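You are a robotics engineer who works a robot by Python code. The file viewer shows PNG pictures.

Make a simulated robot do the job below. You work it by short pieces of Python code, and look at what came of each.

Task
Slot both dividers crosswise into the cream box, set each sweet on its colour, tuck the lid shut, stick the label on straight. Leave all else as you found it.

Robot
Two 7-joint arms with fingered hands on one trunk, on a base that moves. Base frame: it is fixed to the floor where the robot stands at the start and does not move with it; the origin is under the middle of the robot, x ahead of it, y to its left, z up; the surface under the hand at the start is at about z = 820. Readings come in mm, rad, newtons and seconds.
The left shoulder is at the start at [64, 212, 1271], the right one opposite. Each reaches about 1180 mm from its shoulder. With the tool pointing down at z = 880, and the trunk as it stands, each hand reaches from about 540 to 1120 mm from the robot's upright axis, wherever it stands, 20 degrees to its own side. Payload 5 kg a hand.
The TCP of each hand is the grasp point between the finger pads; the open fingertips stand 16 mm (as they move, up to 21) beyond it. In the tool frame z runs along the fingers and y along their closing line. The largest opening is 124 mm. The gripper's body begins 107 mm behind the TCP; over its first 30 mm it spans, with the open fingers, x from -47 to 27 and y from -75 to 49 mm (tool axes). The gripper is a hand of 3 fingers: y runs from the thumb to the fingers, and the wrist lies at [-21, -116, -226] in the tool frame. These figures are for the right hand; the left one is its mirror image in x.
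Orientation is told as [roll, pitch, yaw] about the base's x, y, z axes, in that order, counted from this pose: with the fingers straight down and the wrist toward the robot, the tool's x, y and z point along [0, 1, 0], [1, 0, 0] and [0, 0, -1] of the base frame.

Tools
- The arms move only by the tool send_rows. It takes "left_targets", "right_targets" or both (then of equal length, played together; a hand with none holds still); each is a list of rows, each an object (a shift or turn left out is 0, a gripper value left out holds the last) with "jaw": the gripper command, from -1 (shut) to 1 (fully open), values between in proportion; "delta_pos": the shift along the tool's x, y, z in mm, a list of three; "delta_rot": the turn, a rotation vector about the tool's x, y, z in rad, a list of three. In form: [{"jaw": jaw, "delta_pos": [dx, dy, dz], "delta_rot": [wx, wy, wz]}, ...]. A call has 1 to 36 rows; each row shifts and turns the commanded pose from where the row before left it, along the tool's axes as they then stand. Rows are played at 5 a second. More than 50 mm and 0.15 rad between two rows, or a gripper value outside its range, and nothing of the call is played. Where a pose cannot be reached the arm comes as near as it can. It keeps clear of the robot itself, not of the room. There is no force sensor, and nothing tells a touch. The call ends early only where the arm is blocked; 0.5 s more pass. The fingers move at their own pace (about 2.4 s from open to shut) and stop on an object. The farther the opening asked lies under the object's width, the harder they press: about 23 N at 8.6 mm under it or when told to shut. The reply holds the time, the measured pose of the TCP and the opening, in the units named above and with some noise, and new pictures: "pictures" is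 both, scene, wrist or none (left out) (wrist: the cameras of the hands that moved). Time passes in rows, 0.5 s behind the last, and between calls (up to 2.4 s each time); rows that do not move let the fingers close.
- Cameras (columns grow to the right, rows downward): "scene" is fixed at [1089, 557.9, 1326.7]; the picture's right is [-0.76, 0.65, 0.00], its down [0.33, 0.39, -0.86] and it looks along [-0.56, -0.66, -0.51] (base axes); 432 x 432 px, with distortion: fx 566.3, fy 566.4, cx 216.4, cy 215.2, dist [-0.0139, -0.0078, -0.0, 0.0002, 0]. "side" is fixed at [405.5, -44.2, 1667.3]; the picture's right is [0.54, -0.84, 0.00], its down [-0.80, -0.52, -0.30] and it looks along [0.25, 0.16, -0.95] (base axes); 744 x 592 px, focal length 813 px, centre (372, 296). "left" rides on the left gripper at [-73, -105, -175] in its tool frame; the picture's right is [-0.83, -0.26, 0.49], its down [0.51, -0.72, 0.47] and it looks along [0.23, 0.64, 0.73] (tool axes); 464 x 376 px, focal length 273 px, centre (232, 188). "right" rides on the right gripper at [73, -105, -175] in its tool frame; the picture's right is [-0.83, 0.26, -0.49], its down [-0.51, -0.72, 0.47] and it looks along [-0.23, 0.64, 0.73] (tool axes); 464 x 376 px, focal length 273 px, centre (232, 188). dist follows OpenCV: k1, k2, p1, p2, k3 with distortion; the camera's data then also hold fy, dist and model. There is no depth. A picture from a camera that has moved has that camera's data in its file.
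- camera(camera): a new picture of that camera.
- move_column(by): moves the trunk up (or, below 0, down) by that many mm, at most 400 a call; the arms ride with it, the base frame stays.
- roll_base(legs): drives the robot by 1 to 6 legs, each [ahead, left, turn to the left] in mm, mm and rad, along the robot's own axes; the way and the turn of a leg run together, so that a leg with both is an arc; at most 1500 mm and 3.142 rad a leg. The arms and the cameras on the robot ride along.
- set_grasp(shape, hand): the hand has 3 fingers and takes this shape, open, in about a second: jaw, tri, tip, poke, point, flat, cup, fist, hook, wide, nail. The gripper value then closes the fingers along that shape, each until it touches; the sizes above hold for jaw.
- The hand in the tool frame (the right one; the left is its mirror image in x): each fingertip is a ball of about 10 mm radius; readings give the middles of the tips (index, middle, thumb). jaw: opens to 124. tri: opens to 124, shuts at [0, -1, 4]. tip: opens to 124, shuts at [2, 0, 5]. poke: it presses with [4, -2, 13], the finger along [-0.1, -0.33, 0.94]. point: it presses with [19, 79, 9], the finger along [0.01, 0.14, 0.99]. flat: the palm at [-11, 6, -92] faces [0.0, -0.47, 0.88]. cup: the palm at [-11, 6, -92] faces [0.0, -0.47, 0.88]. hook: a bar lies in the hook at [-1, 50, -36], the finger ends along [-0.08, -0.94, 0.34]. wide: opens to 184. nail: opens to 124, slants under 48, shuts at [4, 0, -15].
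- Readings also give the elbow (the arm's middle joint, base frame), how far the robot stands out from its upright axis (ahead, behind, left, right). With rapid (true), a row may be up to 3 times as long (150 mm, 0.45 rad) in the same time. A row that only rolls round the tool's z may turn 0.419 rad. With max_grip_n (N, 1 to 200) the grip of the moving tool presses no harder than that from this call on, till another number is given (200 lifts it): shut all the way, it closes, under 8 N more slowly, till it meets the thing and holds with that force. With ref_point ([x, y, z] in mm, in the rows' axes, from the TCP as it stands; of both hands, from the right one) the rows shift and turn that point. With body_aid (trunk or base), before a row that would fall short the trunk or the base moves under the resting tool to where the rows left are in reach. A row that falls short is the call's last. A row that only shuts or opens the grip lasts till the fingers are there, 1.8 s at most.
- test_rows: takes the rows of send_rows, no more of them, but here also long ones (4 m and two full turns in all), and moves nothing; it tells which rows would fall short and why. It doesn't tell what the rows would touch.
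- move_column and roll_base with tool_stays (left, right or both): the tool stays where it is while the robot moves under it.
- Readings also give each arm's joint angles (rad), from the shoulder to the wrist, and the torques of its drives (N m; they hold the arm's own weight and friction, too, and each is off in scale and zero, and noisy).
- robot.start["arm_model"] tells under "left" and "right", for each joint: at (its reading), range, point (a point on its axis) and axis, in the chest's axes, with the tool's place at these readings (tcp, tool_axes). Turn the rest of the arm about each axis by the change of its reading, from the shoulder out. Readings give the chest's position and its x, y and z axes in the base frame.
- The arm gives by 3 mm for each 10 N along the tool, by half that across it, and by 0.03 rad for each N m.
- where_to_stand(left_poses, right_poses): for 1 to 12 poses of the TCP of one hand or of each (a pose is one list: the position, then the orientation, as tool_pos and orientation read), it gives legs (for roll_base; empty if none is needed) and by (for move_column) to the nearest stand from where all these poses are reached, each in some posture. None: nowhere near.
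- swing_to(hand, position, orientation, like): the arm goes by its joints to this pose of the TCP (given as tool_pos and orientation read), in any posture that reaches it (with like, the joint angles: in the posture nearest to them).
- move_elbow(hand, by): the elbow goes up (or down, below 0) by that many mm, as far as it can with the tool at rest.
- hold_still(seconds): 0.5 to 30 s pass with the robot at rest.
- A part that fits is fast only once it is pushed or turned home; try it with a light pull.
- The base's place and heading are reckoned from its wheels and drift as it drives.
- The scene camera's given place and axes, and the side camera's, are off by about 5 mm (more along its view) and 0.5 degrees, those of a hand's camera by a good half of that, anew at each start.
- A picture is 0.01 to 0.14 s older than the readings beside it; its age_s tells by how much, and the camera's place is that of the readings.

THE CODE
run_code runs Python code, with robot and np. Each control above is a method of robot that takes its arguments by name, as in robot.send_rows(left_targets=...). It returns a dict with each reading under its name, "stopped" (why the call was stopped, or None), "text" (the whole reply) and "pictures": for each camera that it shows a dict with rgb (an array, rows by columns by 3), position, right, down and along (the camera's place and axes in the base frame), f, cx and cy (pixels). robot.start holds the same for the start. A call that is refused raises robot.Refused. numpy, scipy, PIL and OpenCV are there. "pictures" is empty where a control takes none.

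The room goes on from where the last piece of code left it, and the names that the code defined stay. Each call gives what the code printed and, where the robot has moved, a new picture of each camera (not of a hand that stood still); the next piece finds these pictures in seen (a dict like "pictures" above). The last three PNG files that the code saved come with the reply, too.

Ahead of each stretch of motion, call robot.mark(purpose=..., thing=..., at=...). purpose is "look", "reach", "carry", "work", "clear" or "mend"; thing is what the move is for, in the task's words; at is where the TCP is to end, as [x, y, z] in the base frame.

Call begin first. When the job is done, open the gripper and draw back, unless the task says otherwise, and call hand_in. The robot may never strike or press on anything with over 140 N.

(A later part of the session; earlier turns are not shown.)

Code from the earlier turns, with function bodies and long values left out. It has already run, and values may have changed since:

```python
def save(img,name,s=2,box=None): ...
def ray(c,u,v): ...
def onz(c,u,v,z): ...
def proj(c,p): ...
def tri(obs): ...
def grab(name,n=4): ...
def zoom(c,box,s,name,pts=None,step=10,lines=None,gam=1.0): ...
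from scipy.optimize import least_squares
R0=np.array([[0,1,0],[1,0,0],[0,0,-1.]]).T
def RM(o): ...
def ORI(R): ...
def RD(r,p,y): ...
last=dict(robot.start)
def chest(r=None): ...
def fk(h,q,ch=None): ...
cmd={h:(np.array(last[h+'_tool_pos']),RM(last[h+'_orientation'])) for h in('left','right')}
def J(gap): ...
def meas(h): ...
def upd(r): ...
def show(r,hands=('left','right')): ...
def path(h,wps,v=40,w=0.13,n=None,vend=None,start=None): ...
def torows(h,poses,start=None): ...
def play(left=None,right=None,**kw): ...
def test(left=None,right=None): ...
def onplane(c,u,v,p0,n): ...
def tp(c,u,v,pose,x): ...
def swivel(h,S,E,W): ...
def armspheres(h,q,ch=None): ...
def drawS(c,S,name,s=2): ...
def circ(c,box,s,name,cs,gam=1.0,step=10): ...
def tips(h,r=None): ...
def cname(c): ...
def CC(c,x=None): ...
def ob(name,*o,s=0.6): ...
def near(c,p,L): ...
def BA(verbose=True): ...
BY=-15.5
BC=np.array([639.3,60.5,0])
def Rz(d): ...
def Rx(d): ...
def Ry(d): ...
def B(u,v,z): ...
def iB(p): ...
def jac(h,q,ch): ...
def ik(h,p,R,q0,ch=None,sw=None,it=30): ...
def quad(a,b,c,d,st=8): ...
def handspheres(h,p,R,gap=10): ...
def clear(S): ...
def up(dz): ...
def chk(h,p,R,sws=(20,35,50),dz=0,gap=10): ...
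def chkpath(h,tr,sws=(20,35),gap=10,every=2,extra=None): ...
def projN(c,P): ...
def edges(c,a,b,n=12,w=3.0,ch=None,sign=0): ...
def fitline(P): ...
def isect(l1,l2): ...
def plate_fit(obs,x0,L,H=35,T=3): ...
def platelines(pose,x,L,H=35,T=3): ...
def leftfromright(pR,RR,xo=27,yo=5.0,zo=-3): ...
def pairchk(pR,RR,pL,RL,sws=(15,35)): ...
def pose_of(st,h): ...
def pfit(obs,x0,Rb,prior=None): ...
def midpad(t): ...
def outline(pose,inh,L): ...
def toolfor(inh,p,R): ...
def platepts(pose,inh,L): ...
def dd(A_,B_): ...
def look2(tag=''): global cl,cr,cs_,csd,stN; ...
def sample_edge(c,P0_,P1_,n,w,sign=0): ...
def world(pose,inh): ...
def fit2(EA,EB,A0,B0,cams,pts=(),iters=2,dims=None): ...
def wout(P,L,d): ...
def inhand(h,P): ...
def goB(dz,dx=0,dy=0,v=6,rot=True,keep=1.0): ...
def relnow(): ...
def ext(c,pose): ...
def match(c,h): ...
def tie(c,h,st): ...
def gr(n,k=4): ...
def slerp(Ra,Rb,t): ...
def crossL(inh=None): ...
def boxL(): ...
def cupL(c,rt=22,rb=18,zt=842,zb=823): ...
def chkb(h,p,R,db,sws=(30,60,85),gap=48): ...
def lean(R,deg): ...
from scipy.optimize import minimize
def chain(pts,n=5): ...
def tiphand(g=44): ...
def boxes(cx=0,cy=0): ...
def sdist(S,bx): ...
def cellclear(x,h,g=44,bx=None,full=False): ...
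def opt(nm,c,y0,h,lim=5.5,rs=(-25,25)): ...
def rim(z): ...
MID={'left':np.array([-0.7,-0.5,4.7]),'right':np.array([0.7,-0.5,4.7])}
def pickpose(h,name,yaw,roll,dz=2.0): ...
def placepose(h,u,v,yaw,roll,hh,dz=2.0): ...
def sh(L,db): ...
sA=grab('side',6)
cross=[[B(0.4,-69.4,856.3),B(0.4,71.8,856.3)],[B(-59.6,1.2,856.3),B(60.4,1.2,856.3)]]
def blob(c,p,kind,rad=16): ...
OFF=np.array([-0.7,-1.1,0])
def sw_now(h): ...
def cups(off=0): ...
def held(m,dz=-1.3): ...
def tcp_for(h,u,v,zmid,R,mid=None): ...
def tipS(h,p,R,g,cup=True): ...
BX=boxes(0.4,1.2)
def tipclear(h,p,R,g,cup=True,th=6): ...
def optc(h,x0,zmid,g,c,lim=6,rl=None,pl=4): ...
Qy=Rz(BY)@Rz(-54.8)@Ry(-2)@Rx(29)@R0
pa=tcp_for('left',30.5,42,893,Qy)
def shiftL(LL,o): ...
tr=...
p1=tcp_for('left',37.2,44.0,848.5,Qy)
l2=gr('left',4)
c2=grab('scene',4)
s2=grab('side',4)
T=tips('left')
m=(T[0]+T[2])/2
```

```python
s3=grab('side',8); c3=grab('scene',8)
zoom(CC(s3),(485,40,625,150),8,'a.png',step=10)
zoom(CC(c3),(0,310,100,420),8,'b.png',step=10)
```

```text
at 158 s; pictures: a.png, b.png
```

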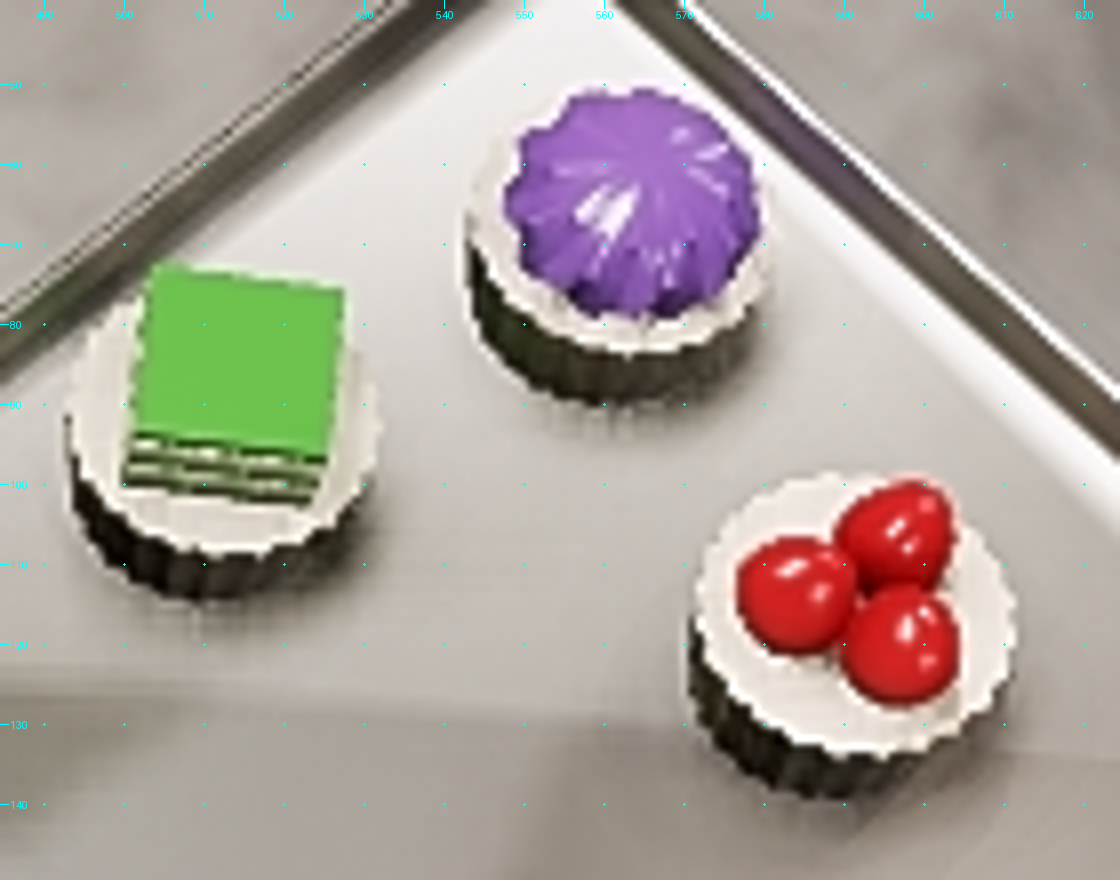

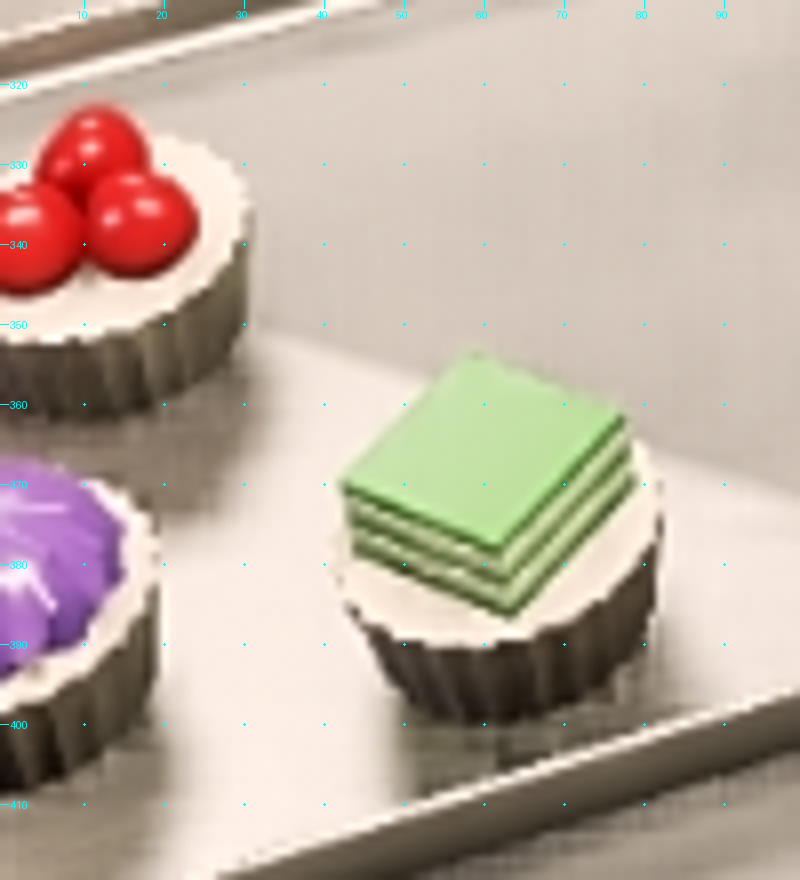

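```python
S3,C3=CC(s3),CC(c3)
K=[tri([(S3,*a),(C3,*b)]) for a,b in(((503.6,72.2),(62,377.5)),((527.6,75.6),(42,369.6)),((525.2,96.3),(59,353.2)),((500.8,93),(77.6,361.2)))]
for k in K: print(k)
K=np.array([k[0] for k in K]); GC=K.mean(0); print(GC,[ (round(np.linalg.norm(K[i]-K[i-1]),1),round(np.rad2deg(np.arctan2(*(K[i]-K[i-1])[[1,0]])),1)) for i in range(4)])
print(tri([(S3,500,99.9),(C3,79,370)]),tri([(S3,523.3,102.5),(C3,60,362)]))
def disc(c,r,w,n=12):
    t=np.linspace(0,2*np.pi,n,endpoint=False); return [np.array([c[0]+s*(w-2),c[1]+(r-2)*np.cos(a),c[2]+(r-2)*np.sin(a),2.]) for s in(-1,1) for a in t]
tiphand0=tiphand
def tiphand(g=44):
    e=(g-45)/2
    return np.vstack([tiphand0(g)]+disc((0,-41-e*.8,-21.6),11.3,10.5,16)+disc((-2,40.5+e*.85,-16),9.8,9.5,16)+disc((-3,47+e*.5,-47),10.8,10,16))
def tipS(h,p,R,g,cup=-1.3):
    S=tiphand(g).copy()
    if h=='right': S[:,0]*=-1
    Rb=Rz(BY).T; P=(Rb@((p-OFF-BC)[:,None]+R@S[:,:3].T)).T; S=np.c_[P,S[:,3]]
    if cup is not None and cup is not False:
        cup=-1.3 if cup is True else cup
        m=iB(p-OFF+R@MID[h]); t=np.linspace(0,2*np.pi,24,endpoint=False)
        for r_,z in((20.7,cup-1.7),(17.5,cup-17.3)): S=np.vstack([S,np.c_[m[0]+r_*np.cos(t),m[1]+r_*np.sin(t),0*t+m[2]+z,0*t+2]])
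    return S
print('now',tipclear('left',*meas('left'),44.5,None))
def optc(h,x0,zmid,g,c,lim=6,rl=None,pl=4,cup=-1.3,yl=None):
    def mk(x):
        R=Rz(BY)@Rz(x[2])@Ry(x[3])@Rx(x[4])@R0; return tcp_for(h,x[0],x[1],zmid,R),R
    def f(x):
        p,R=mk(x); d=sdist(tipS(h,p,R,g,cup),BX).min(0)
        return np.log(np.exp(-d*1.5).sum())/1.5+max(0,np.hypot(x[0]-c[0],x[1]-c[1])-lim)+max(0,abs(x[3])-pl)+(0 if rl is None else max(0,rl[0]-x[4],x[4]-rl[1]))+(0 if yl is None else max(0,yl[0]-x[2],x[2]-yl[1]))
    s=minimize(f,x0,method='Nelder-Mead',options=dict(maxiter=700,initial_simplex=np.array(x0)+np.vstack([np.zeros(5),np.diag([2,2,4,2,4])])))
    p,R=mk(s.x); print(zmid,g,s.x,tipclear(h,p,R,g,cup)); return s.x
BX=boxes(0,0)
for x0,rl in(([33,-39,53,0,-15],(-22,0)),([33,-39,-55,0,10],(-5,25)),([33,-39,-80,0,10],(-5,25))):
    for zm,g in((852,31),(856,31),(852,44),(858,44)): optc('left',x0,zm,g,(32,-37.5),rl=rl,cup=-9)
```

```text
(array([933.5, 110.6, 858.3]), [0.0, 0.0])
(array([944.9,  85.2, 857.7]), [0.0, 0.0])
(array([919.2,  74.4, 858.2]), [0.3, 0.3])
(array([908.5,  99.6, 858. ]), [0.2, 0.2])
[926.5  92.4 858.1] [(np.float64(27.3), np.float64(23.6)), (np.float64(27.8), np.float64(-65.7)), (np.float64(27.9), np.float64(-157.2)), (np.float64(27.4), np.float64(113.0))]
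(array([908.7,  98.6, 843.5]), [0.2, 0.2]) (array([919.8,  74.1, 844.4]), [0.1, 0.1])
now {'back': 2.6, 'left': -5.8, 'lid': -1.2, 'wings': -1.2, 'long': -0.7, 'short': -0.4}
852 31 [ 35.7 -40.   54.2   0.8 -22. ] {'back': 3.8, 'right': 3.6, 'lid': 5.9, 'wings': 6.0, 'long': 3.7, 'short': 3.5}
856 31 [ 34.8 -38.2  54.7  -0.4 -22. ] {'back': 5.2, 'right': 4.7, 'lid': 5.8, 'long': 4.9, 'short': 4.6}
852 44 [ 35.1 -40.   52.7   0.4 -22. ] {'back': 0.1, 'right': -0.0, 'lid': 2.4, 'wings': 3.4, 'long': -0.0, 'short': -0.2}
858 44 [ 33.1 -41.3  54.6   4.  -22. ] {'back': 2.8, 'right': 1.9, 'lid': 3.6, 'wings': 5.4, 'long': 2.6, 'short': 2.3}
852 31 [ 30.3 -34.9 -56.9  -4.   18.3] {'right': -0.2, 'lid': 0.7, 'wings': 0.7, 'long': 0.1, 'short': -0.2}
856 31 [ 31.5 -33.4 -52.9  -4.   25. ] {'right': 0.9, 'lid': 1.7, 'wings': 1.7, 'long': 1.3, 'short': 0.8}
852 44 [ 32.7 -34.5 -51.1  -4.   21.6] {'back': 4.2, 'right': -3.4, 'lid': -2.6, 'wings': -2.6, 'long': -3.4, 'short': -3.3}
858 44 [ 29.8 -35.2 -51.9  -4.   17.9] {'right': -2.7, 'lid': -1.6, 'wings': -1.6, 'long': -2.3, 'short': -2.3}
852 31 [ 29.7 -35.2 -57.7  -4.   16.8] {'right': -0.2, 'lid': 0.7, 'wings': 0.7, 'long': 0.1, 'short': -0.2}
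856 31 [  29.1  -39.4 -119.    -1.8   25. ] {'right': 2.8, 'lid': 3.3, 'long': 2.9, 'short': 2.7}
852 44 [ 29.2 -39.  -58.6  -4.   12.1] {'right': -5.8, 'lid': -1.6, 'wings': -1.6, 'long': -1.7, 'short': -2.2}
858 44 [ 26.  -37.1 -58.6  -4.    7.1] {'right': -3.2, 'lid': -1.8, 'wings': -1.8, 'long': -2.0, 'short': -2.6}
at 158 s; pictures: none, as the robot has not moved
```

```python
Rg=Rz(-66.5)@Rx(-18)@R0; pg=np.array([926.4,92.0,853.8])+OFF-Rg@MID['left']
wp=[(tcp_for('left',36.5,44.5,862,Qy),Qy,J(41),6),(tcp_for('left',33,45,880,Qy),Qy,J(41),12),(tcp_for('left',22,60,910,Qy),Qy,J(41),22),(B(18,215,925),Rz(-70)@Rx(18)@R0,J(44)),((810,265,930),Rz(-68)@Rx(0)@R0,J(50)),((905,150,920),Rz(-66.5)@Rx(-15)@R0,J(54)),(pg+[0,0,32],Rg,J(54),25)]
tr=path('left',wp,v=42); print(len(tr))
BX=boxes(0,-5); BX[:,2:4]+=5.7
for p,R,j in tr[:14]: print(np.round(iB(p)),round((j+1)*62),tipclear('left',p,R,(j+1)*62,None,th=15))
chkpath('left',tr,sws=(50,80),gap=50)
test(left=tr+[(pg,Rg,None)])
```

```text
22
[ 36.  42. 854.] 46 {'back': 2.3, 'left': 0.1, 'lid': -1.2, 'wings': -1.2, 'long': -0.7, 'short': -0.8}
[ 35.  42. 858.] 43 {'back': 3.2, 'left': 0.9, 'lid': -1.0, 'wings': -1.0, 'long': 1.7, 'short': 1.9}
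[ 35.  42. 864.] 41 {'back': 4.2, 'left': 2.2, 'lid': -0.7, 'wings': -0.7, 'long': 5.6, 'short': 6.4}
[ 34.  42. 872.] 41 {'back': 5.2, 'left': 4.6, 'lid': 0.3, 'wings': 0.3, 'long': 9.6, 'short': 11.2}
[ 32.  42. 883.] 41 {'back': 7.6, 'left': 4.8, 'lid': 2.7, 'wings': 2.7}
[ 26.  47. 901.] 41 {'left': 9.6, 'lid': 8.1, 'wings': 8.1}
[ 20.  59. 915.] 41 {'lid': 14.3, 'wings': 14.3}
[ 15.  89. 919.] 41 {}
[ 10. 137. 921.] 42 {}
[  9. 184. 923.] 43 {}
[ 15. 213. 925.] 44 {}
[ 38. 221. 927.] 45 {}
[ 76. 233. 929.] 48 {}
[111. 243. 930.] 50 {}
left sw 50 arm {} e 0.0
left sw 80 arm {} e 0.0
left hand {'table': 20, 'lid': -5, 'walls': -8}
every row is in reach
left fingertips at the last pose, as now bent (base frame): [[938.0, 61.0, 854.0], [953.0, 108.0, 908.0], [913.0, 122.0, 854.0]]
at 160 s; pictures: scene, side
```

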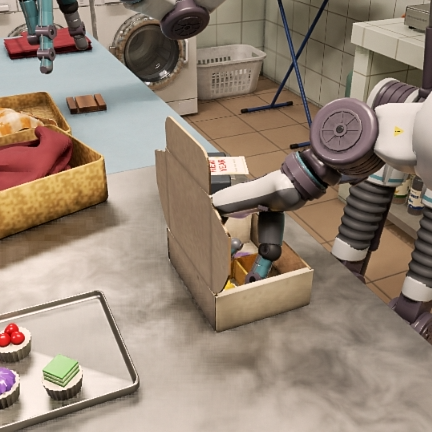

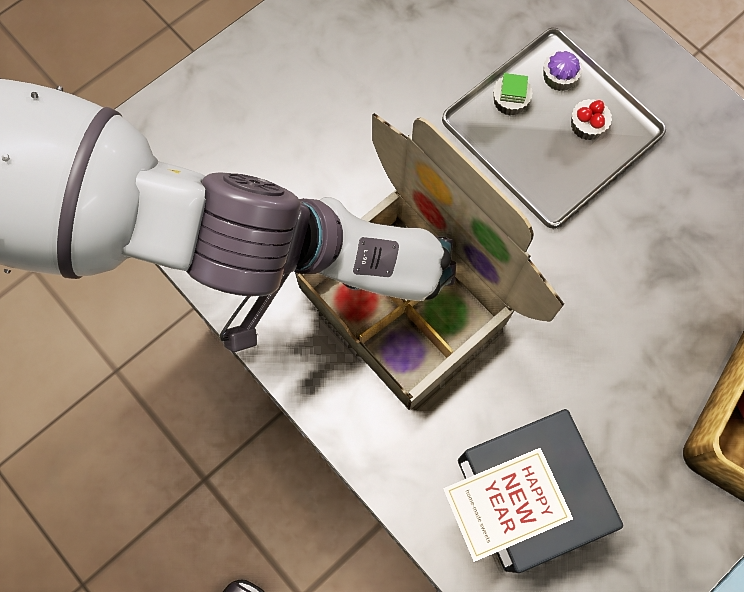

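```python
robot.mark(purpose='reach',thing='green sweet',at=[float(x) for x in pg])
tr=[(p,R,min(j,J(41)) if i<5 else j) for i,(p,R,j) in enumerate(tr)]
r=play(left=tr); print('swivel',sw_now('left'))
l1=gr('left',4); s1=grab('side',6); c1=grab('scene',6)
T=tips('left'); print(T)
KL=[list(K)+[K[0]]]
zoom(CC(l1),(150,140,350,340),4.5,'a.png',lines=shiftL(KL,OFF)+[[t,t-[0,0,32]] for t in (T[0],T[2])],pts=T,step=20)
zoom(CC(c1),(0,280,150,432),5,'b.png',lines=KL+[[t-OFF,t-OFF-[0,0,32]] for t in (T[0],T[2])],pts=[t-OFF for t in T],step=20)
zoom(CC(s1),(285,160,535,420),4,'c.png',lines=boxL()+cross,step=20)
```

```text
t 165.0 stopped None
left [927.1, 92.4, 889.8] [-17.9   0.1 -66.6] gap 52.8 err [-0.7  1.1 -0.3] elbow [556.9, 364.1, 1221.5] q [1.337, 0.374, -1.475, 0.75, 2.096, -1.107, -0.941] tips [[0.4, 35.9, 5.3], [13.0, -4.0, -56.6], [0.1, -37.0, 2.8]]
swivel 85
[array([940.2,  59. , 884.6]), array([952.8, 107.8, 939.7]), array([911.7, 126.1, 887.1])]
at 170 s; pictures: scene, left, side, a.png, b.png, c.png
```

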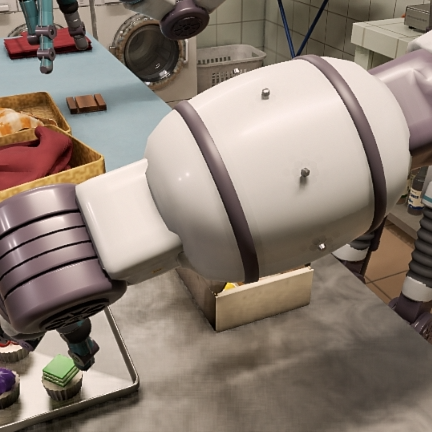

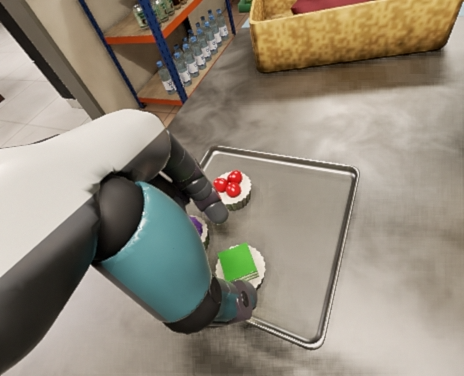

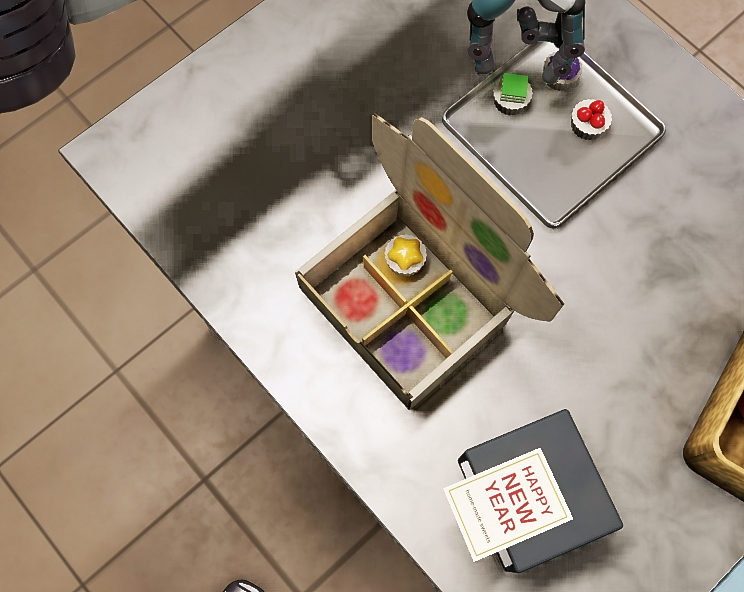

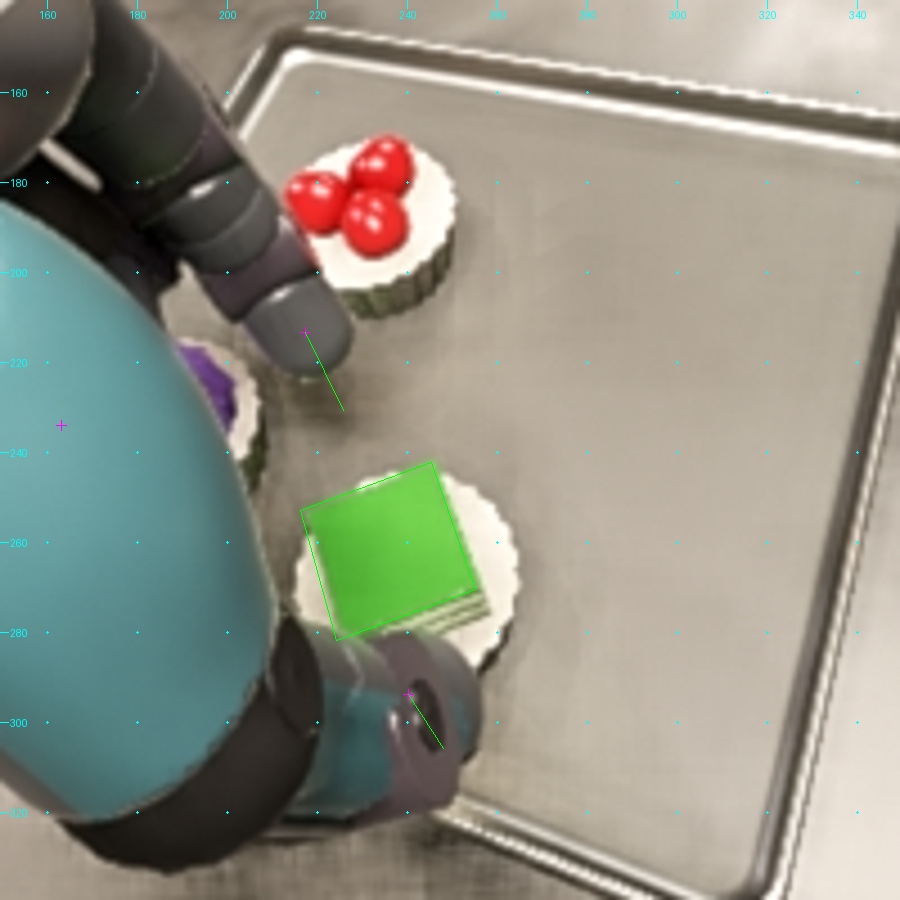

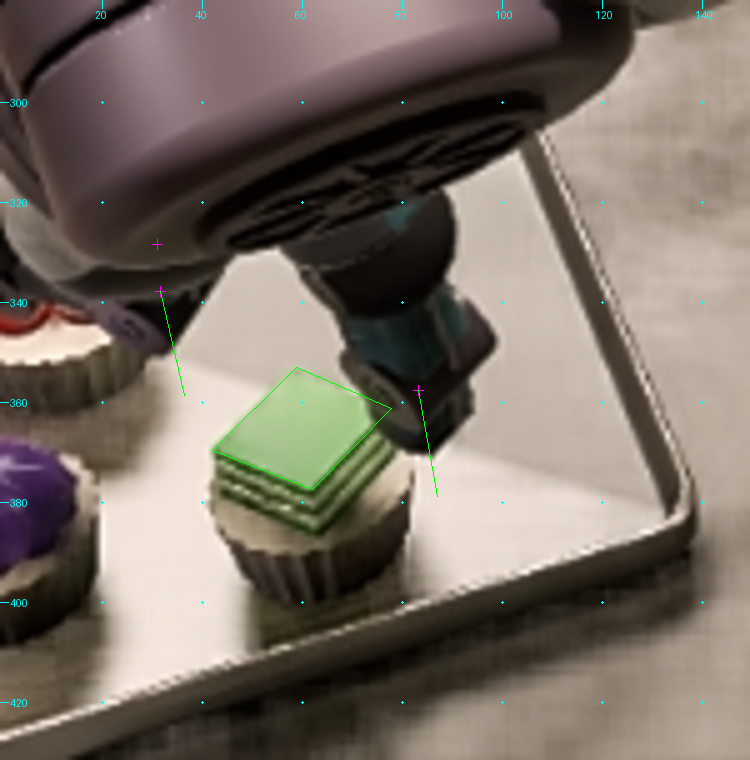

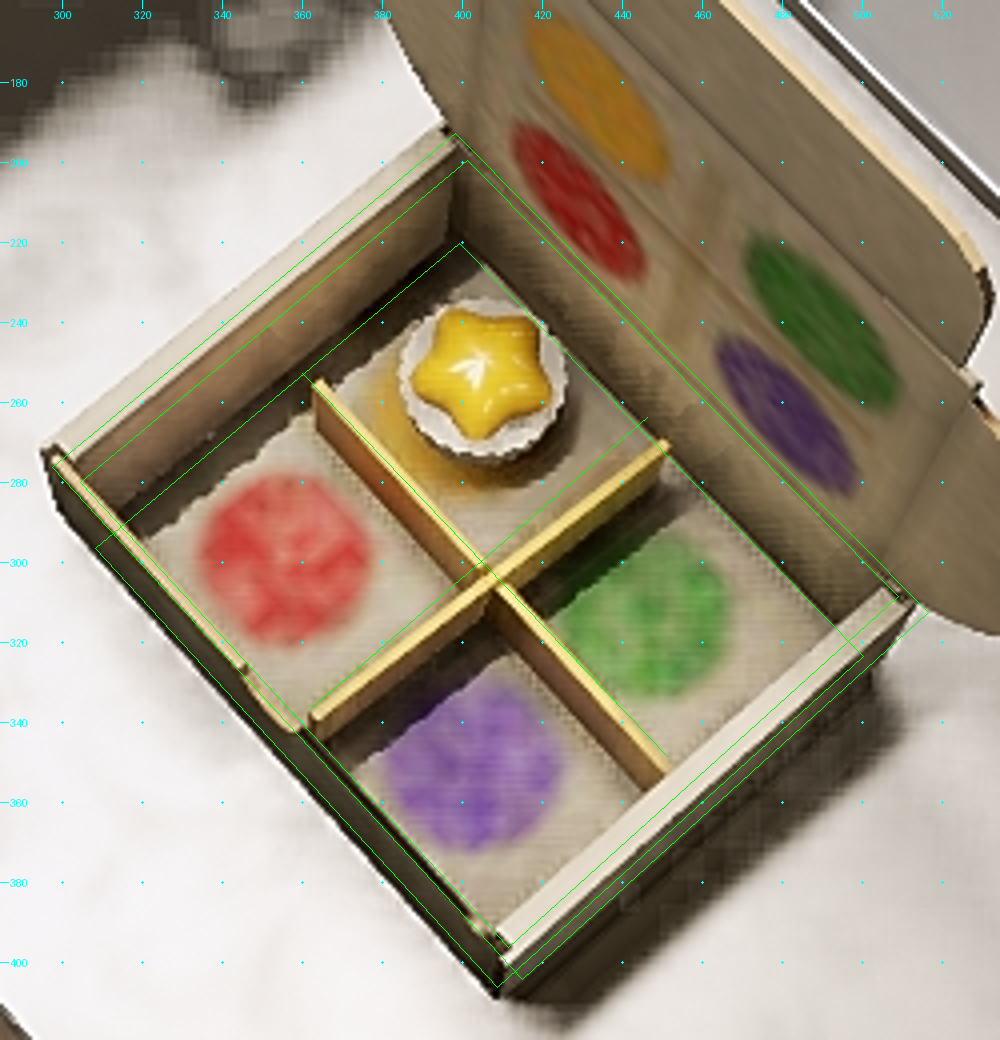

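```python
import cv2
BC0,BY0=BC.copy(),BY
def B0(u,v,z): return BC0+Rz(BY0)@np.array([u,v,z],float)
def track(ref,new,uv,guess=None,hw=9,sr=9,s=6):
    a=cv2.resize(ref['rgb'],None,fx=s,fy=s,interpolation=cv2.INTER_CUBIC); b=cv2.resize(new['rgb'],None,fx=s,fy=s,interpolation=cv2.INTER_CUBIC)
    g=uv if guess is None else guess
    x,y=int(round((uv[0]+.5)*s)),int(round((uv[1]+.5)*s)); gx,gy=int(round((g[0]+.5)*s)),int(round((g[1]+.5)*s))
    t=a[y-hw*s:y+hw*s,x-hw*s:x+hw*s]; w=b[gy-(hw+sr)*s:gy+(hw+sr)*s,gx-(hw+sr)*s:gx+(hw+sr)*s]
    m=cv2.matchTemplate(w,t,cv2.TM_CCOEFF_NORMED); _,mx,_,l=cv2.minMaxLoc(m)
    return np.array(uv)+[(gx-x+l[0]-sr*s)/s,(gy-y+l[1]-sr*s)/s],mx
FEAT=[(-70,88,879),(-70,-88,879),(69,88,879),(69,-88,879),(-69,0,874)]
def boxfit(s,apply=True,feat=None,th=0.8):
    global BC,BY
    A=[];Bq=[]
    for f in feat or FEAT:
        uv,mx=track(sA,s,proj(CC(sA),B0(*f)),proj(CC(sA),B(*f))); p=onz(CC(sA),*uv,f[2]); print(f,round(mx,2),iB(p)-f)
        if mx>th: A.append(f[:2]);Bq.append(p[:2])
    A=np.array(A,float);Bq=np.array(Bq)
    sol=least_squares(lambda x:((Rz(x[2])[:2,:2]@A.T).T+x[:2]-Bq).ravel(),[BC[0],BC[1],BY]); print('box',sol.x,'res',np.abs(sol.fun).max())
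    if apply: BC=np.array([sol.x[0],sol.x[1],0]);BY=sol.x[2]
print(BC); boxfit(s1)
S1=CC(s1)
for uv in((364,255.5),(451.5,352),(451.3,270.8),(362.8,339),(407.5,303.3)): print(iB(onz(S1,*uv,856.3)))
print('yellow',iB(onz(S1,405.3,253.5,842.5)))
```

```text
[639.3  60.5   0. ]
(-70, 88, 879) 0.99 [ 0.3  5.4 -0. ]
(-70, -88, 879) 0.98 [-1.   5.4 -0. ]
(69, 88, 879) 0.98 [ 0.5  4.3 -0. ]
(69, -88, 879) 0.9 [-1.   4.3 -0. ]
(-69, 0, 874) 0.91 [-0.3  5.5 -0. ]
box [640.3  65.3 -16. ] res 0.11911435838976558
[  1.3  62.  856.3]
[ -1.  -77.  856.3]
[ 59.4 -12.2 856.3]
[-60.3  -6.3 856.3]
[  0.3  -8.2 856.3]
yellow [ 39.8  38.  842.5]
at 170 s; pictures: none, as the robot has not moved
```

```python
pg2=pg+[0.6,-0.5,-0.8]
tr=path('left',[(pg2,Rg,J(52))],v=12)
r=play(left=tr+[(pg2,Rg,J(15))]*3,max_grip_n=5); print(tips('left'))
l1=gr('left',3); c1=grab('scene',3); s1=grab('side',3)
zoom(CC(l1),(150,150,330,330),5,'a.png',lines=shiftL(KL,OFF),pts=tips('left'),step=20)
zoom(CC(c1),(0,310,130,432),6,'b.png',lines=KL,pts=[t-OFF for t in tips('left')],step=20)
zoom(CC(s1),(455,20,605,150),6,'c.png',lines=KL,pts=[t-OFF for t in tips('left')],step=20)
```

```text
t 175.1 stopped None
left [928.2, 90.7, 858.0] [-17.8   0.  -66.6] gap 23.1 err [-0.2 -0.1  0.7] elbow [556.4, 339.2, 1207.3] q [1.306, 0.321, -1.482, 0.644, 2.122, -1.103, -1.016] tips [[-1.5, 20.5, 5.6], [11.5, -5.1, -64.2], [0.0, -25.6, 3.8]]
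[array([933.5,  70.6, 853.1]), array([954.2, 107.5, 915.6]), array([917. , 113.7, 854.4])]
at 178 s; pictures: scene, left, side, a.png, b.png, c.png
```

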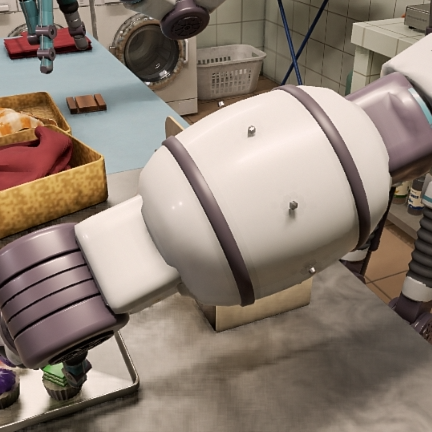

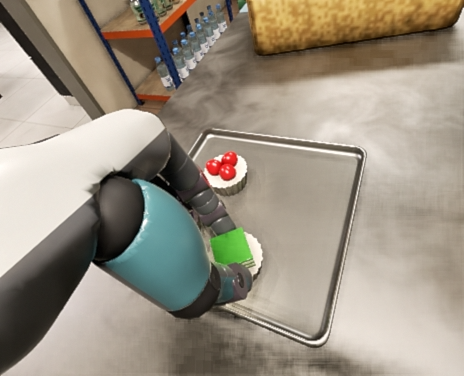

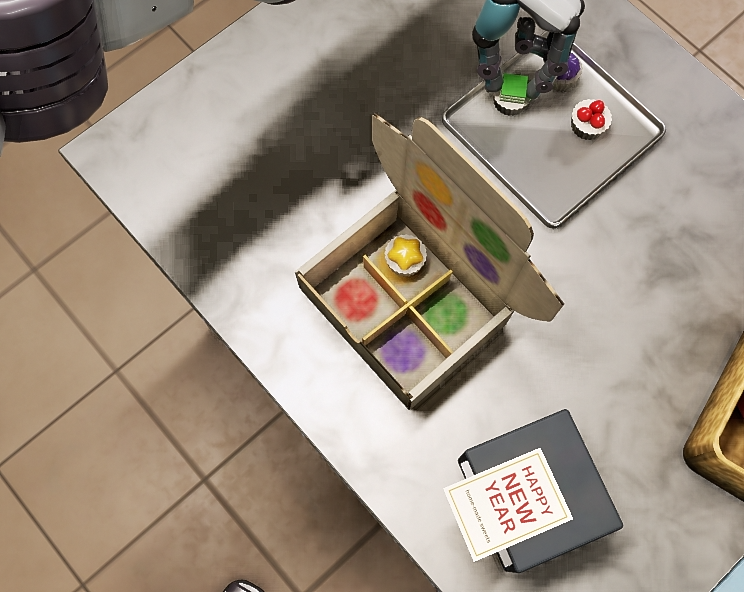

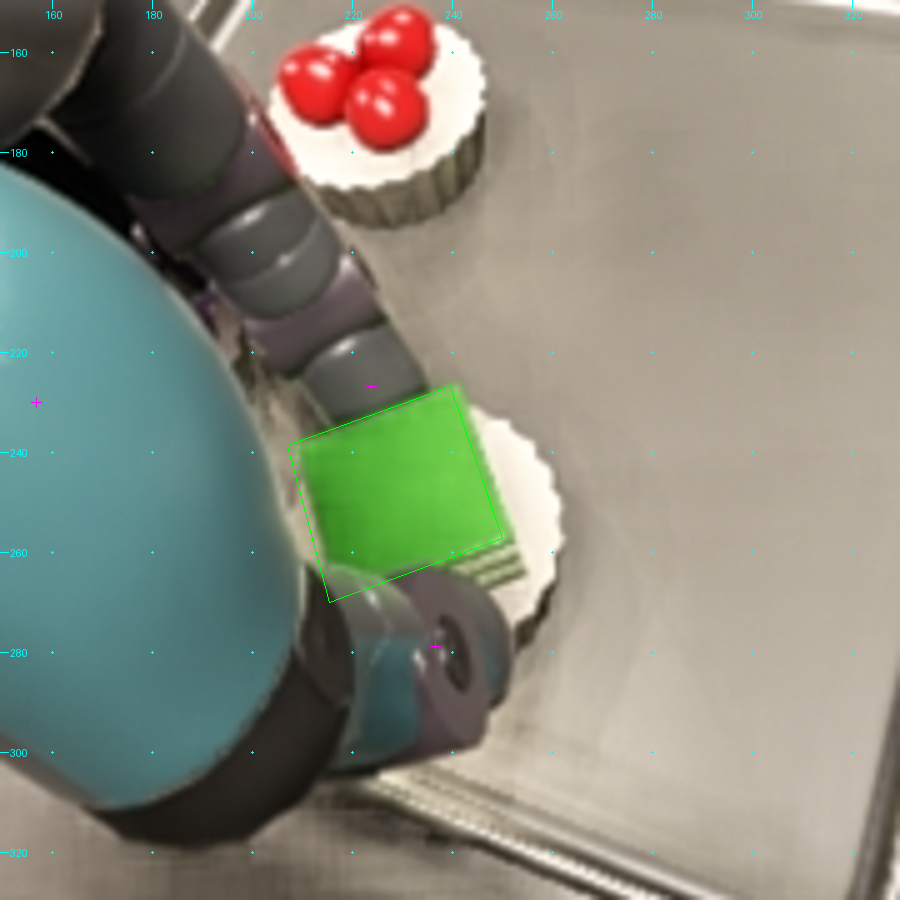

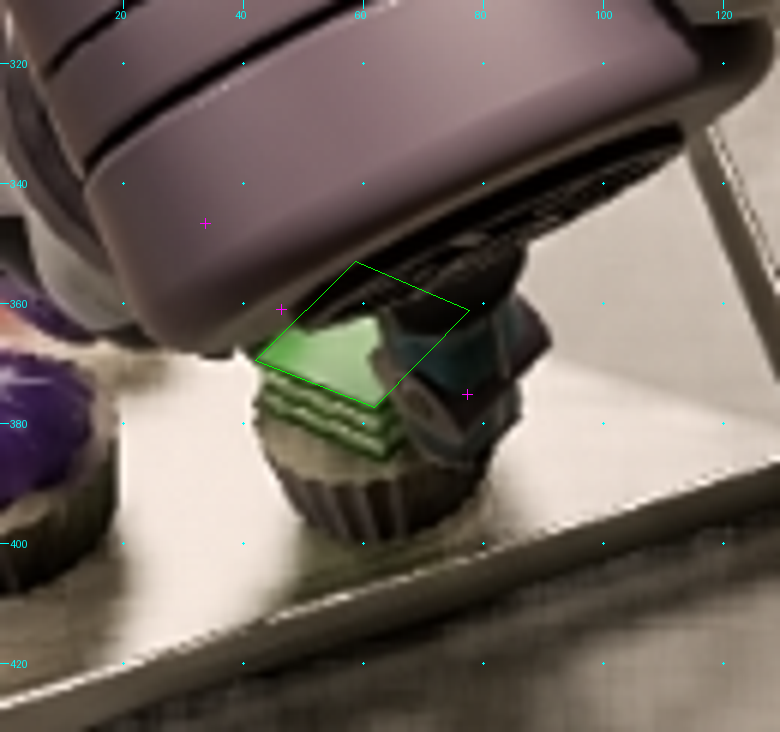

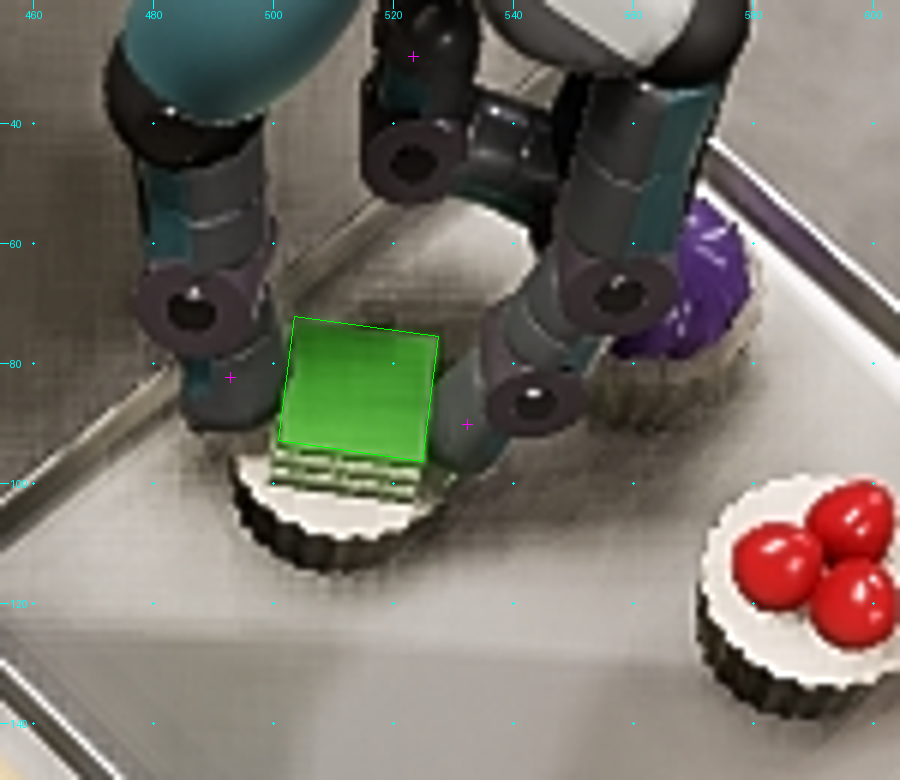

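```python
MID0={k:v.copy() for k,v in MID.items()}
BX=boxes(0.3,-11.6)
DY=np.array([0,-2.05,0])   # the pinch closed 2 mm toward the thumb
for zm in(880,868,858):
    for rl in((-22,0),(-17,0)): optc('left',[33,-45,50,0,-15],zm,26,(32,-45),lim=8,rl=rl,cup=-10.3)
BX=boxes(0.3,0)
R=Rz(BY)@Rz(50)@Rx(-20)@R0
for v in(-40,-38,-36):
    print(v,tipclear('left',tcp_for('left',34,v,854,R),R,26,-10.3,9),tipclear('left',tcp_for('left',34,v,854,R),R,34,None,9))
```

```text
880 26 [ 31.  -41.9  54.   -2.1 -22. ] {}
880 26 [ 30.8 -41.6  56.4  -0.7 -17. ] {}
868 26 [ 32.  -43.1  52.4   0.8 -22. ] {}
868 26 [ 31.3 -42.5  51.9  -2.5 -17. ] {}
858 26 [ 33.3 -44.5  48.8   0.2 -22. ] {'back': 4.6, 'right': 3.8, 'lid': 4.7, 'wings': 5.0, 'long': 3.9, 'short': 3.7}
858 26 [ 31.8 -43.5  49.5  -0.  -17. ] {'back': 5.2, 'right': 3.1, 'lid': 3.9, 'wings': 3.9, 'long': 3.3, 'short': 3.1}
-40 {'back': 4.0, 'right': 6.3, 'lid': 4.0, 'wings': 4.0, 'long': 3.4, 'short': 7.3} {'back': 1.8, 'right': 3.9, 'lid': 2.8, 'wings': 2.8, 'long': 1.1, 'short': 5.1}
-38 {'back': 4.0, 'right': 8.3, 'lid': 4.0, 'wings': 4.0, 'long': 3.4, 'short': 5.8} {'back': 1.8, 'right': 5.9, 'lid': 2.8, 'wings': 2.8, 'long': 1.1, 'short': 3.5}
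-36 {'back': 4.0, 'lid': 4.0, 'wings': 4.0, 'long': 3.4, 'short': 4.1} {'back': 1.8, 'right': 7.9, 'lid': 2.8, 'wings': 2.8, 'long': 1.1, 'short': 1.9}
at 178 s; pictures: none, as the robot has not moved
```

```python
BX=boxes(0.3,-11.6)
Qg=Rz(BY)@Rz(49.5)@Rx(-18)@R0
MG=MID['left']+DY
p,R=cmd['left']
wp=[(p+[0,2,18],R,None,9),((915,140,915),Rz(-60)@Rx(-18)@R0,None,30),((830,250,930),Rz(-35)@Rx(-18)@R0,None),(B(25,205,935),Rz(-10)@Rx(-18)@R0,None),(B(0,110,935),Rz(10)@Rx(-18)@R0,None),(tcp_for('left',18,-25,922,Qg,MG),Qg,None,30),(tcp_for('left',30,-42,898,Qg,MG),Qg,None,16)]
tr=path('left',wp,v=40); print(len(tr))
for p,R,j in tr: print(np.round(iB(p)),tipclear('left',p,R,26,-10.3,th=30))
chkpath('left',tr,sws=(40,60,80),gap=26)
test(left=tr+[(tcp_for('left',33,-33,853,Qg,MG),Qg,None)])
```

```text
23
[270. 104. 859.] {}
[270. 104. 865.] {}
[269. 106. 876.] {}
[261. 120. 895.] {}
[246. 144. 913.] {}
[226. 169. 920.] {}
[194. 199. 925.] {}
[159. 223. 928.] {}
[129. 229. 930.] {}
[ 99. 223. 932.] {}
[ 66. 216. 934.] {}
[ 36. 208. 935.] {}
[ 15. 197. 935.] {}
[  4. 162. 935.] {}
[ -0. 121. 935.] {'left': 25.6, 'wings': 28.2}
[  1.  89. 935.] {'left': 22.0, 'wings': 21.8}
[  4.  56. 934.] {'left': 22.0, 'lid': 25.4, 'wings': 22.1}
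[  9.  24. 932.] {'lid': 21.6, 'wings': 21.6}
[ 13.  -3. 930.] {'lid': 20.1, 'wings': 20.1}
[ 17. -22. 927.] {'lid': 17.3, 'wings': 17.3}
[ 22. -33. 919.] {'back': 25.4, 'right': 27.9, 'lid': 12.6, 'wings': 12.6, 'long': 29.0, 'short': 28.8}
[ 27. -39. 908.] {'back': 19.2, 'right': 21.2, 'lid': 7.6, 'wings': 7.6, 'long': 20.0, 'short': 19.6}
[ 30. -40. 902.] {'back': 15.0, 'right': 17.9, 'lid': 5.0, 'wings': 5.0, 'long': 16.5, 'short': 15.2}
left sw 40 arm {'lid': 63} e 0.0
left sw 60 arm {} e 0.0
left sw 80 arm {} e 0.0
left hand {'table': 21, 'lid': 7, 'walls': 17}
every row is in reach
left fingertips at the last pose, as now bent (base frame): [[681.0, 34.0, 852.0], [643.0, 52.0, 918.0], [643.0, 12.0, 854.0]]
at 180 s; pictures: scene, side
```

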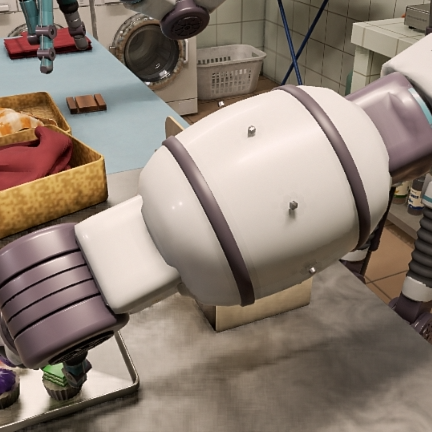

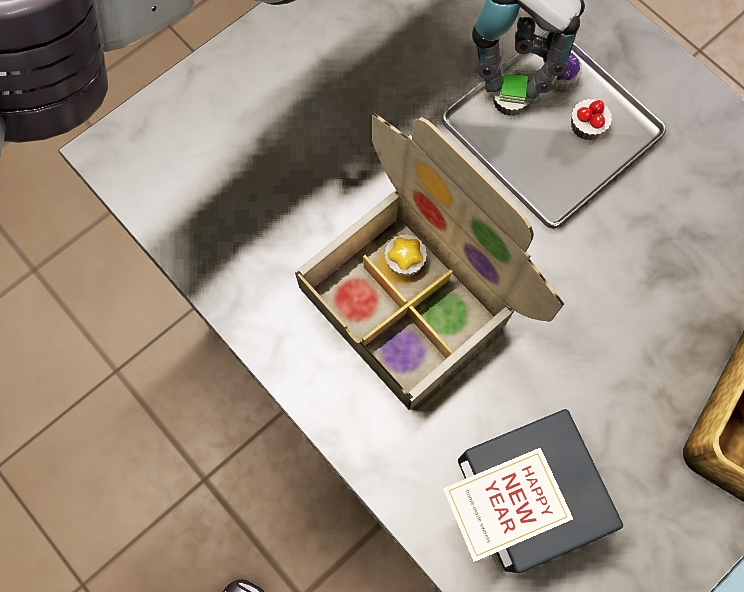

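```python
robot.mark(purpose='carry',thing='green sweet',at=[float(x) for x in tcp_for('left',33,-35,853,Qg,MG)])
r=play(left=tr); print('swivel',sw_now('left'))
def crossL(e): return [[B(*e[0],856.3),B(*e[1],856.3)],[B(*e[2],856.3),B(*e[3],856.3)]]
CE=[(1.3,62),(-1,-79),(59.4,-12.2),(-60.3,-6.3)]
def lookbox(h,dz,boxw=(120,100,464,376)):
    global l2,c2,s2,T,m
    l2=gr(h,4); c2=grab('scene',4); s2=grab('side',4)
    T=tips(h); m=(T[0]+T[2])/2; print('mid',iB(m-OFF),[iB(t-OFF) for t in T],last[h+'_joint torques'])
    L=boxL()+crossL(CE)
    zoom(CC(l2),boxw,2.8,'a.png',lines=held(m,dz)+shiftL(L,OFF),pts=T,step=20)
    zoom(CC(c2),(170,170,330,340),5,'b.png',lines=held(m-OFF,dz)+L,pts=[t-OFF for t in T],step=20)
    zoom(CC(s2),(285,160,535,420),3.6,'c.png',lines=held(m-OFF,dz)+L,pts=[t-OFF for t in T],step=20)
lookbox('left',-10.3)
```

```text
t 185.4 stopped None
left [657.0, 19.0, 902.4] [-18.    0.   33.5] gap 22.0 err [-0.9  0.3  0.1] elbow [465.1, 469.9, 1147.3] q [1.094, 0.62, -1.58, 2.14, 0.269, -1.648, 2.208] tips [[-1.5, 20.5, 5.6], [12.5, -3.1, -65.2], [0.0, -25.6, 3.8]]
swivel 76
mid [ 29.1 -42.  898.2] [array([ 44.9, -25.1, 897.5]), array([  2.8, -20.2, 960.6]), array([ 13.4, -58.9, 898.8])] [28.53, 6.88, 11.46, 11.59, -1.22, 0.19, 0.0]
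at 189 s; pictures: scene, left, side, a.png, b.png, c.png
```

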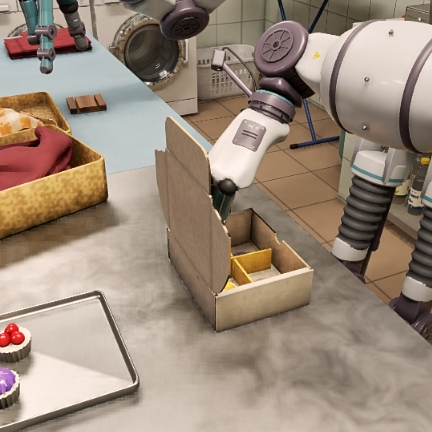

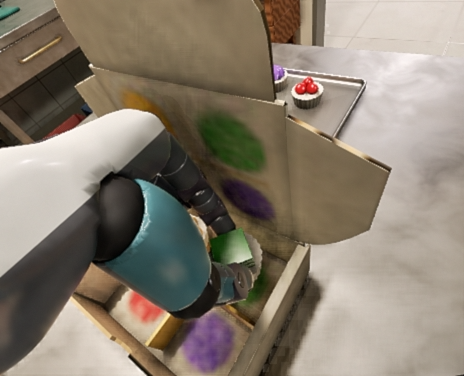

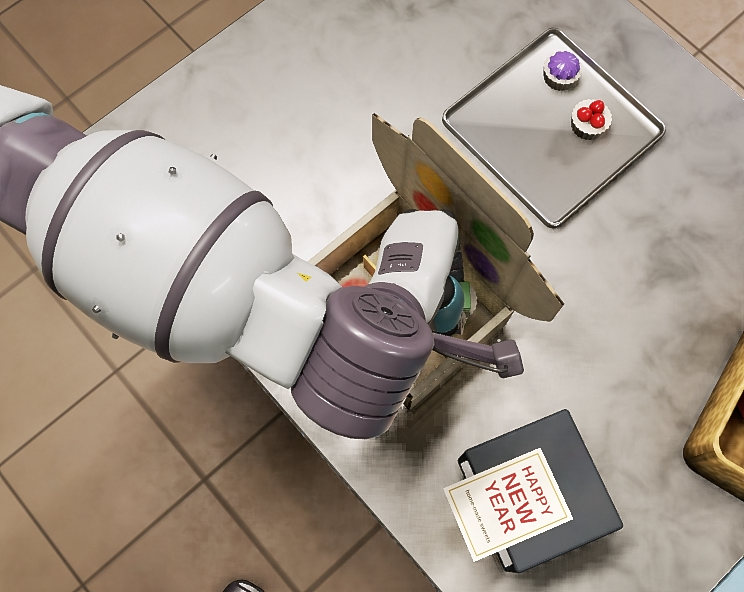

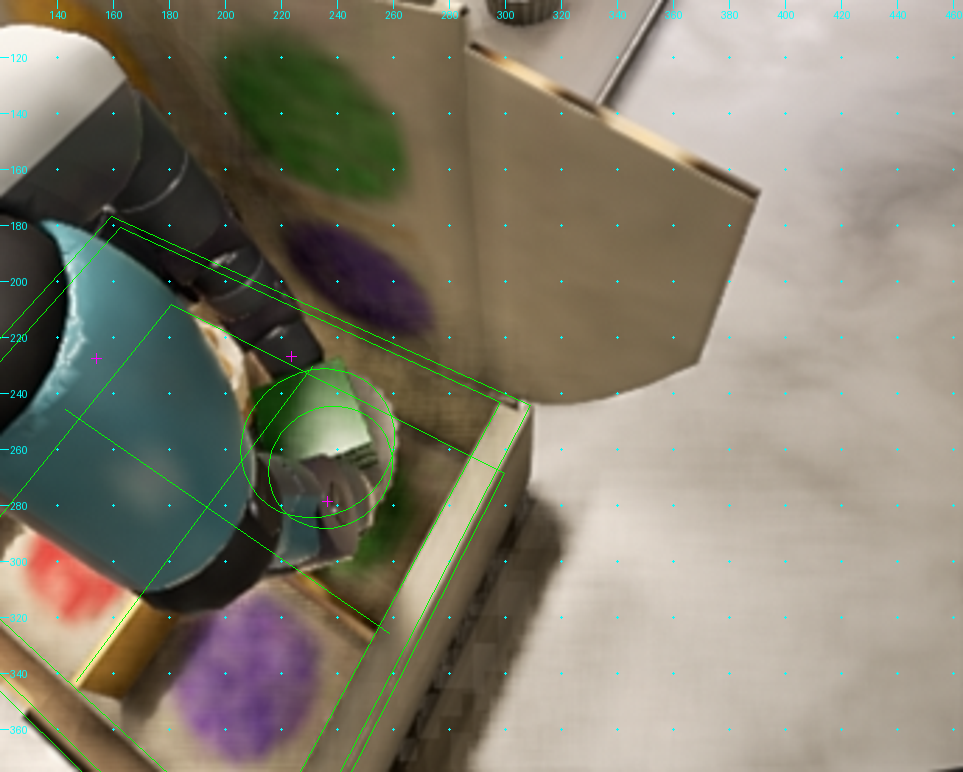

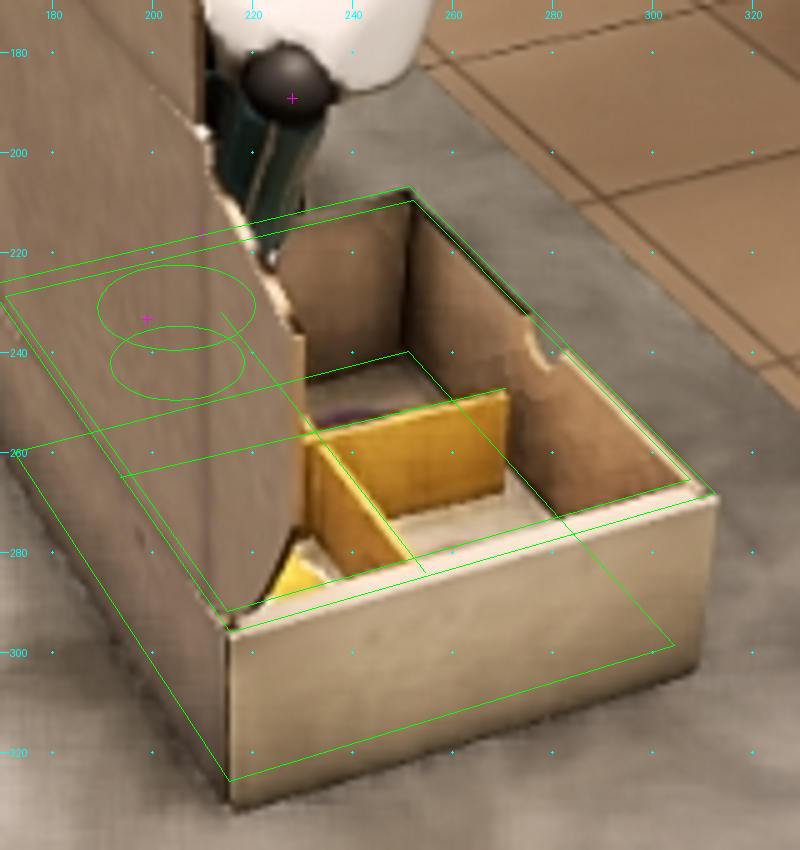

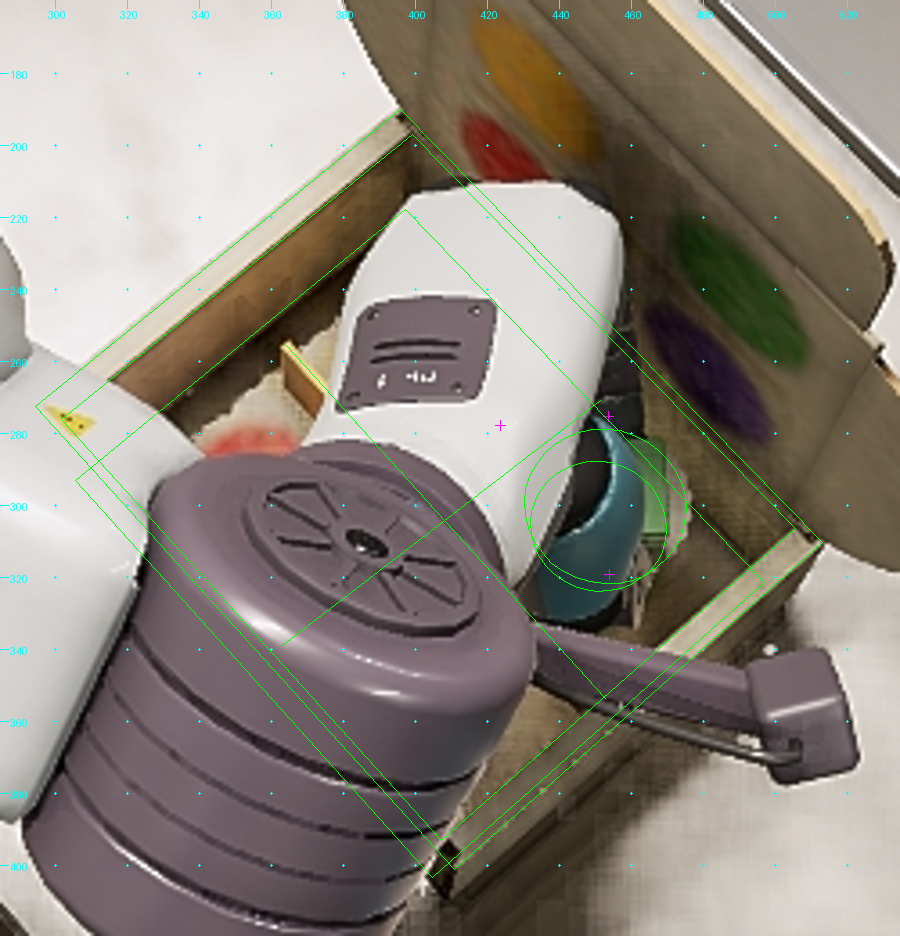

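```python
f=lambda u,v,z:tcp_for('left',u,v,z,Qg,MG)
tr=path('left',[(f(32,-43,872),Qg,None,11),(f(32.7,-43,858),Qg,None,6),(f(33,-33,854.5),Qg,None,4)])
print(len(tr))
r=play(left=tr)
lookbox('left',-10.3)
```

```text
10
t 193.7 stopped None
left [662.7, 26.1, 859.7] [-17.9   0.   33.3] gap 23.8 err [-0.5 -0.4  0.9] elbow [456.0, 471.2, 1137.6] q [1.061, 0.623, -1.618, 2.07, 0.218, -1.567, 2.225] tips [[-1.5, 20.5, 5.6], [12.5, -4.2, -64.4], [-1.3, -25.3, 2.8]]
mid [ 33.1 -33.8 856.1] [array([ 48.4, -16.8, 854.8]), array([  5.9, -12.8, 917.2]), array([ 17.8, -50.8, 857.4])] [27.55, 6.89, 11.55, 11.81, -1.22, 0.07, -0.08]
at 198 s; pictures: scene, left, side, a.png, b.png, c.png
```

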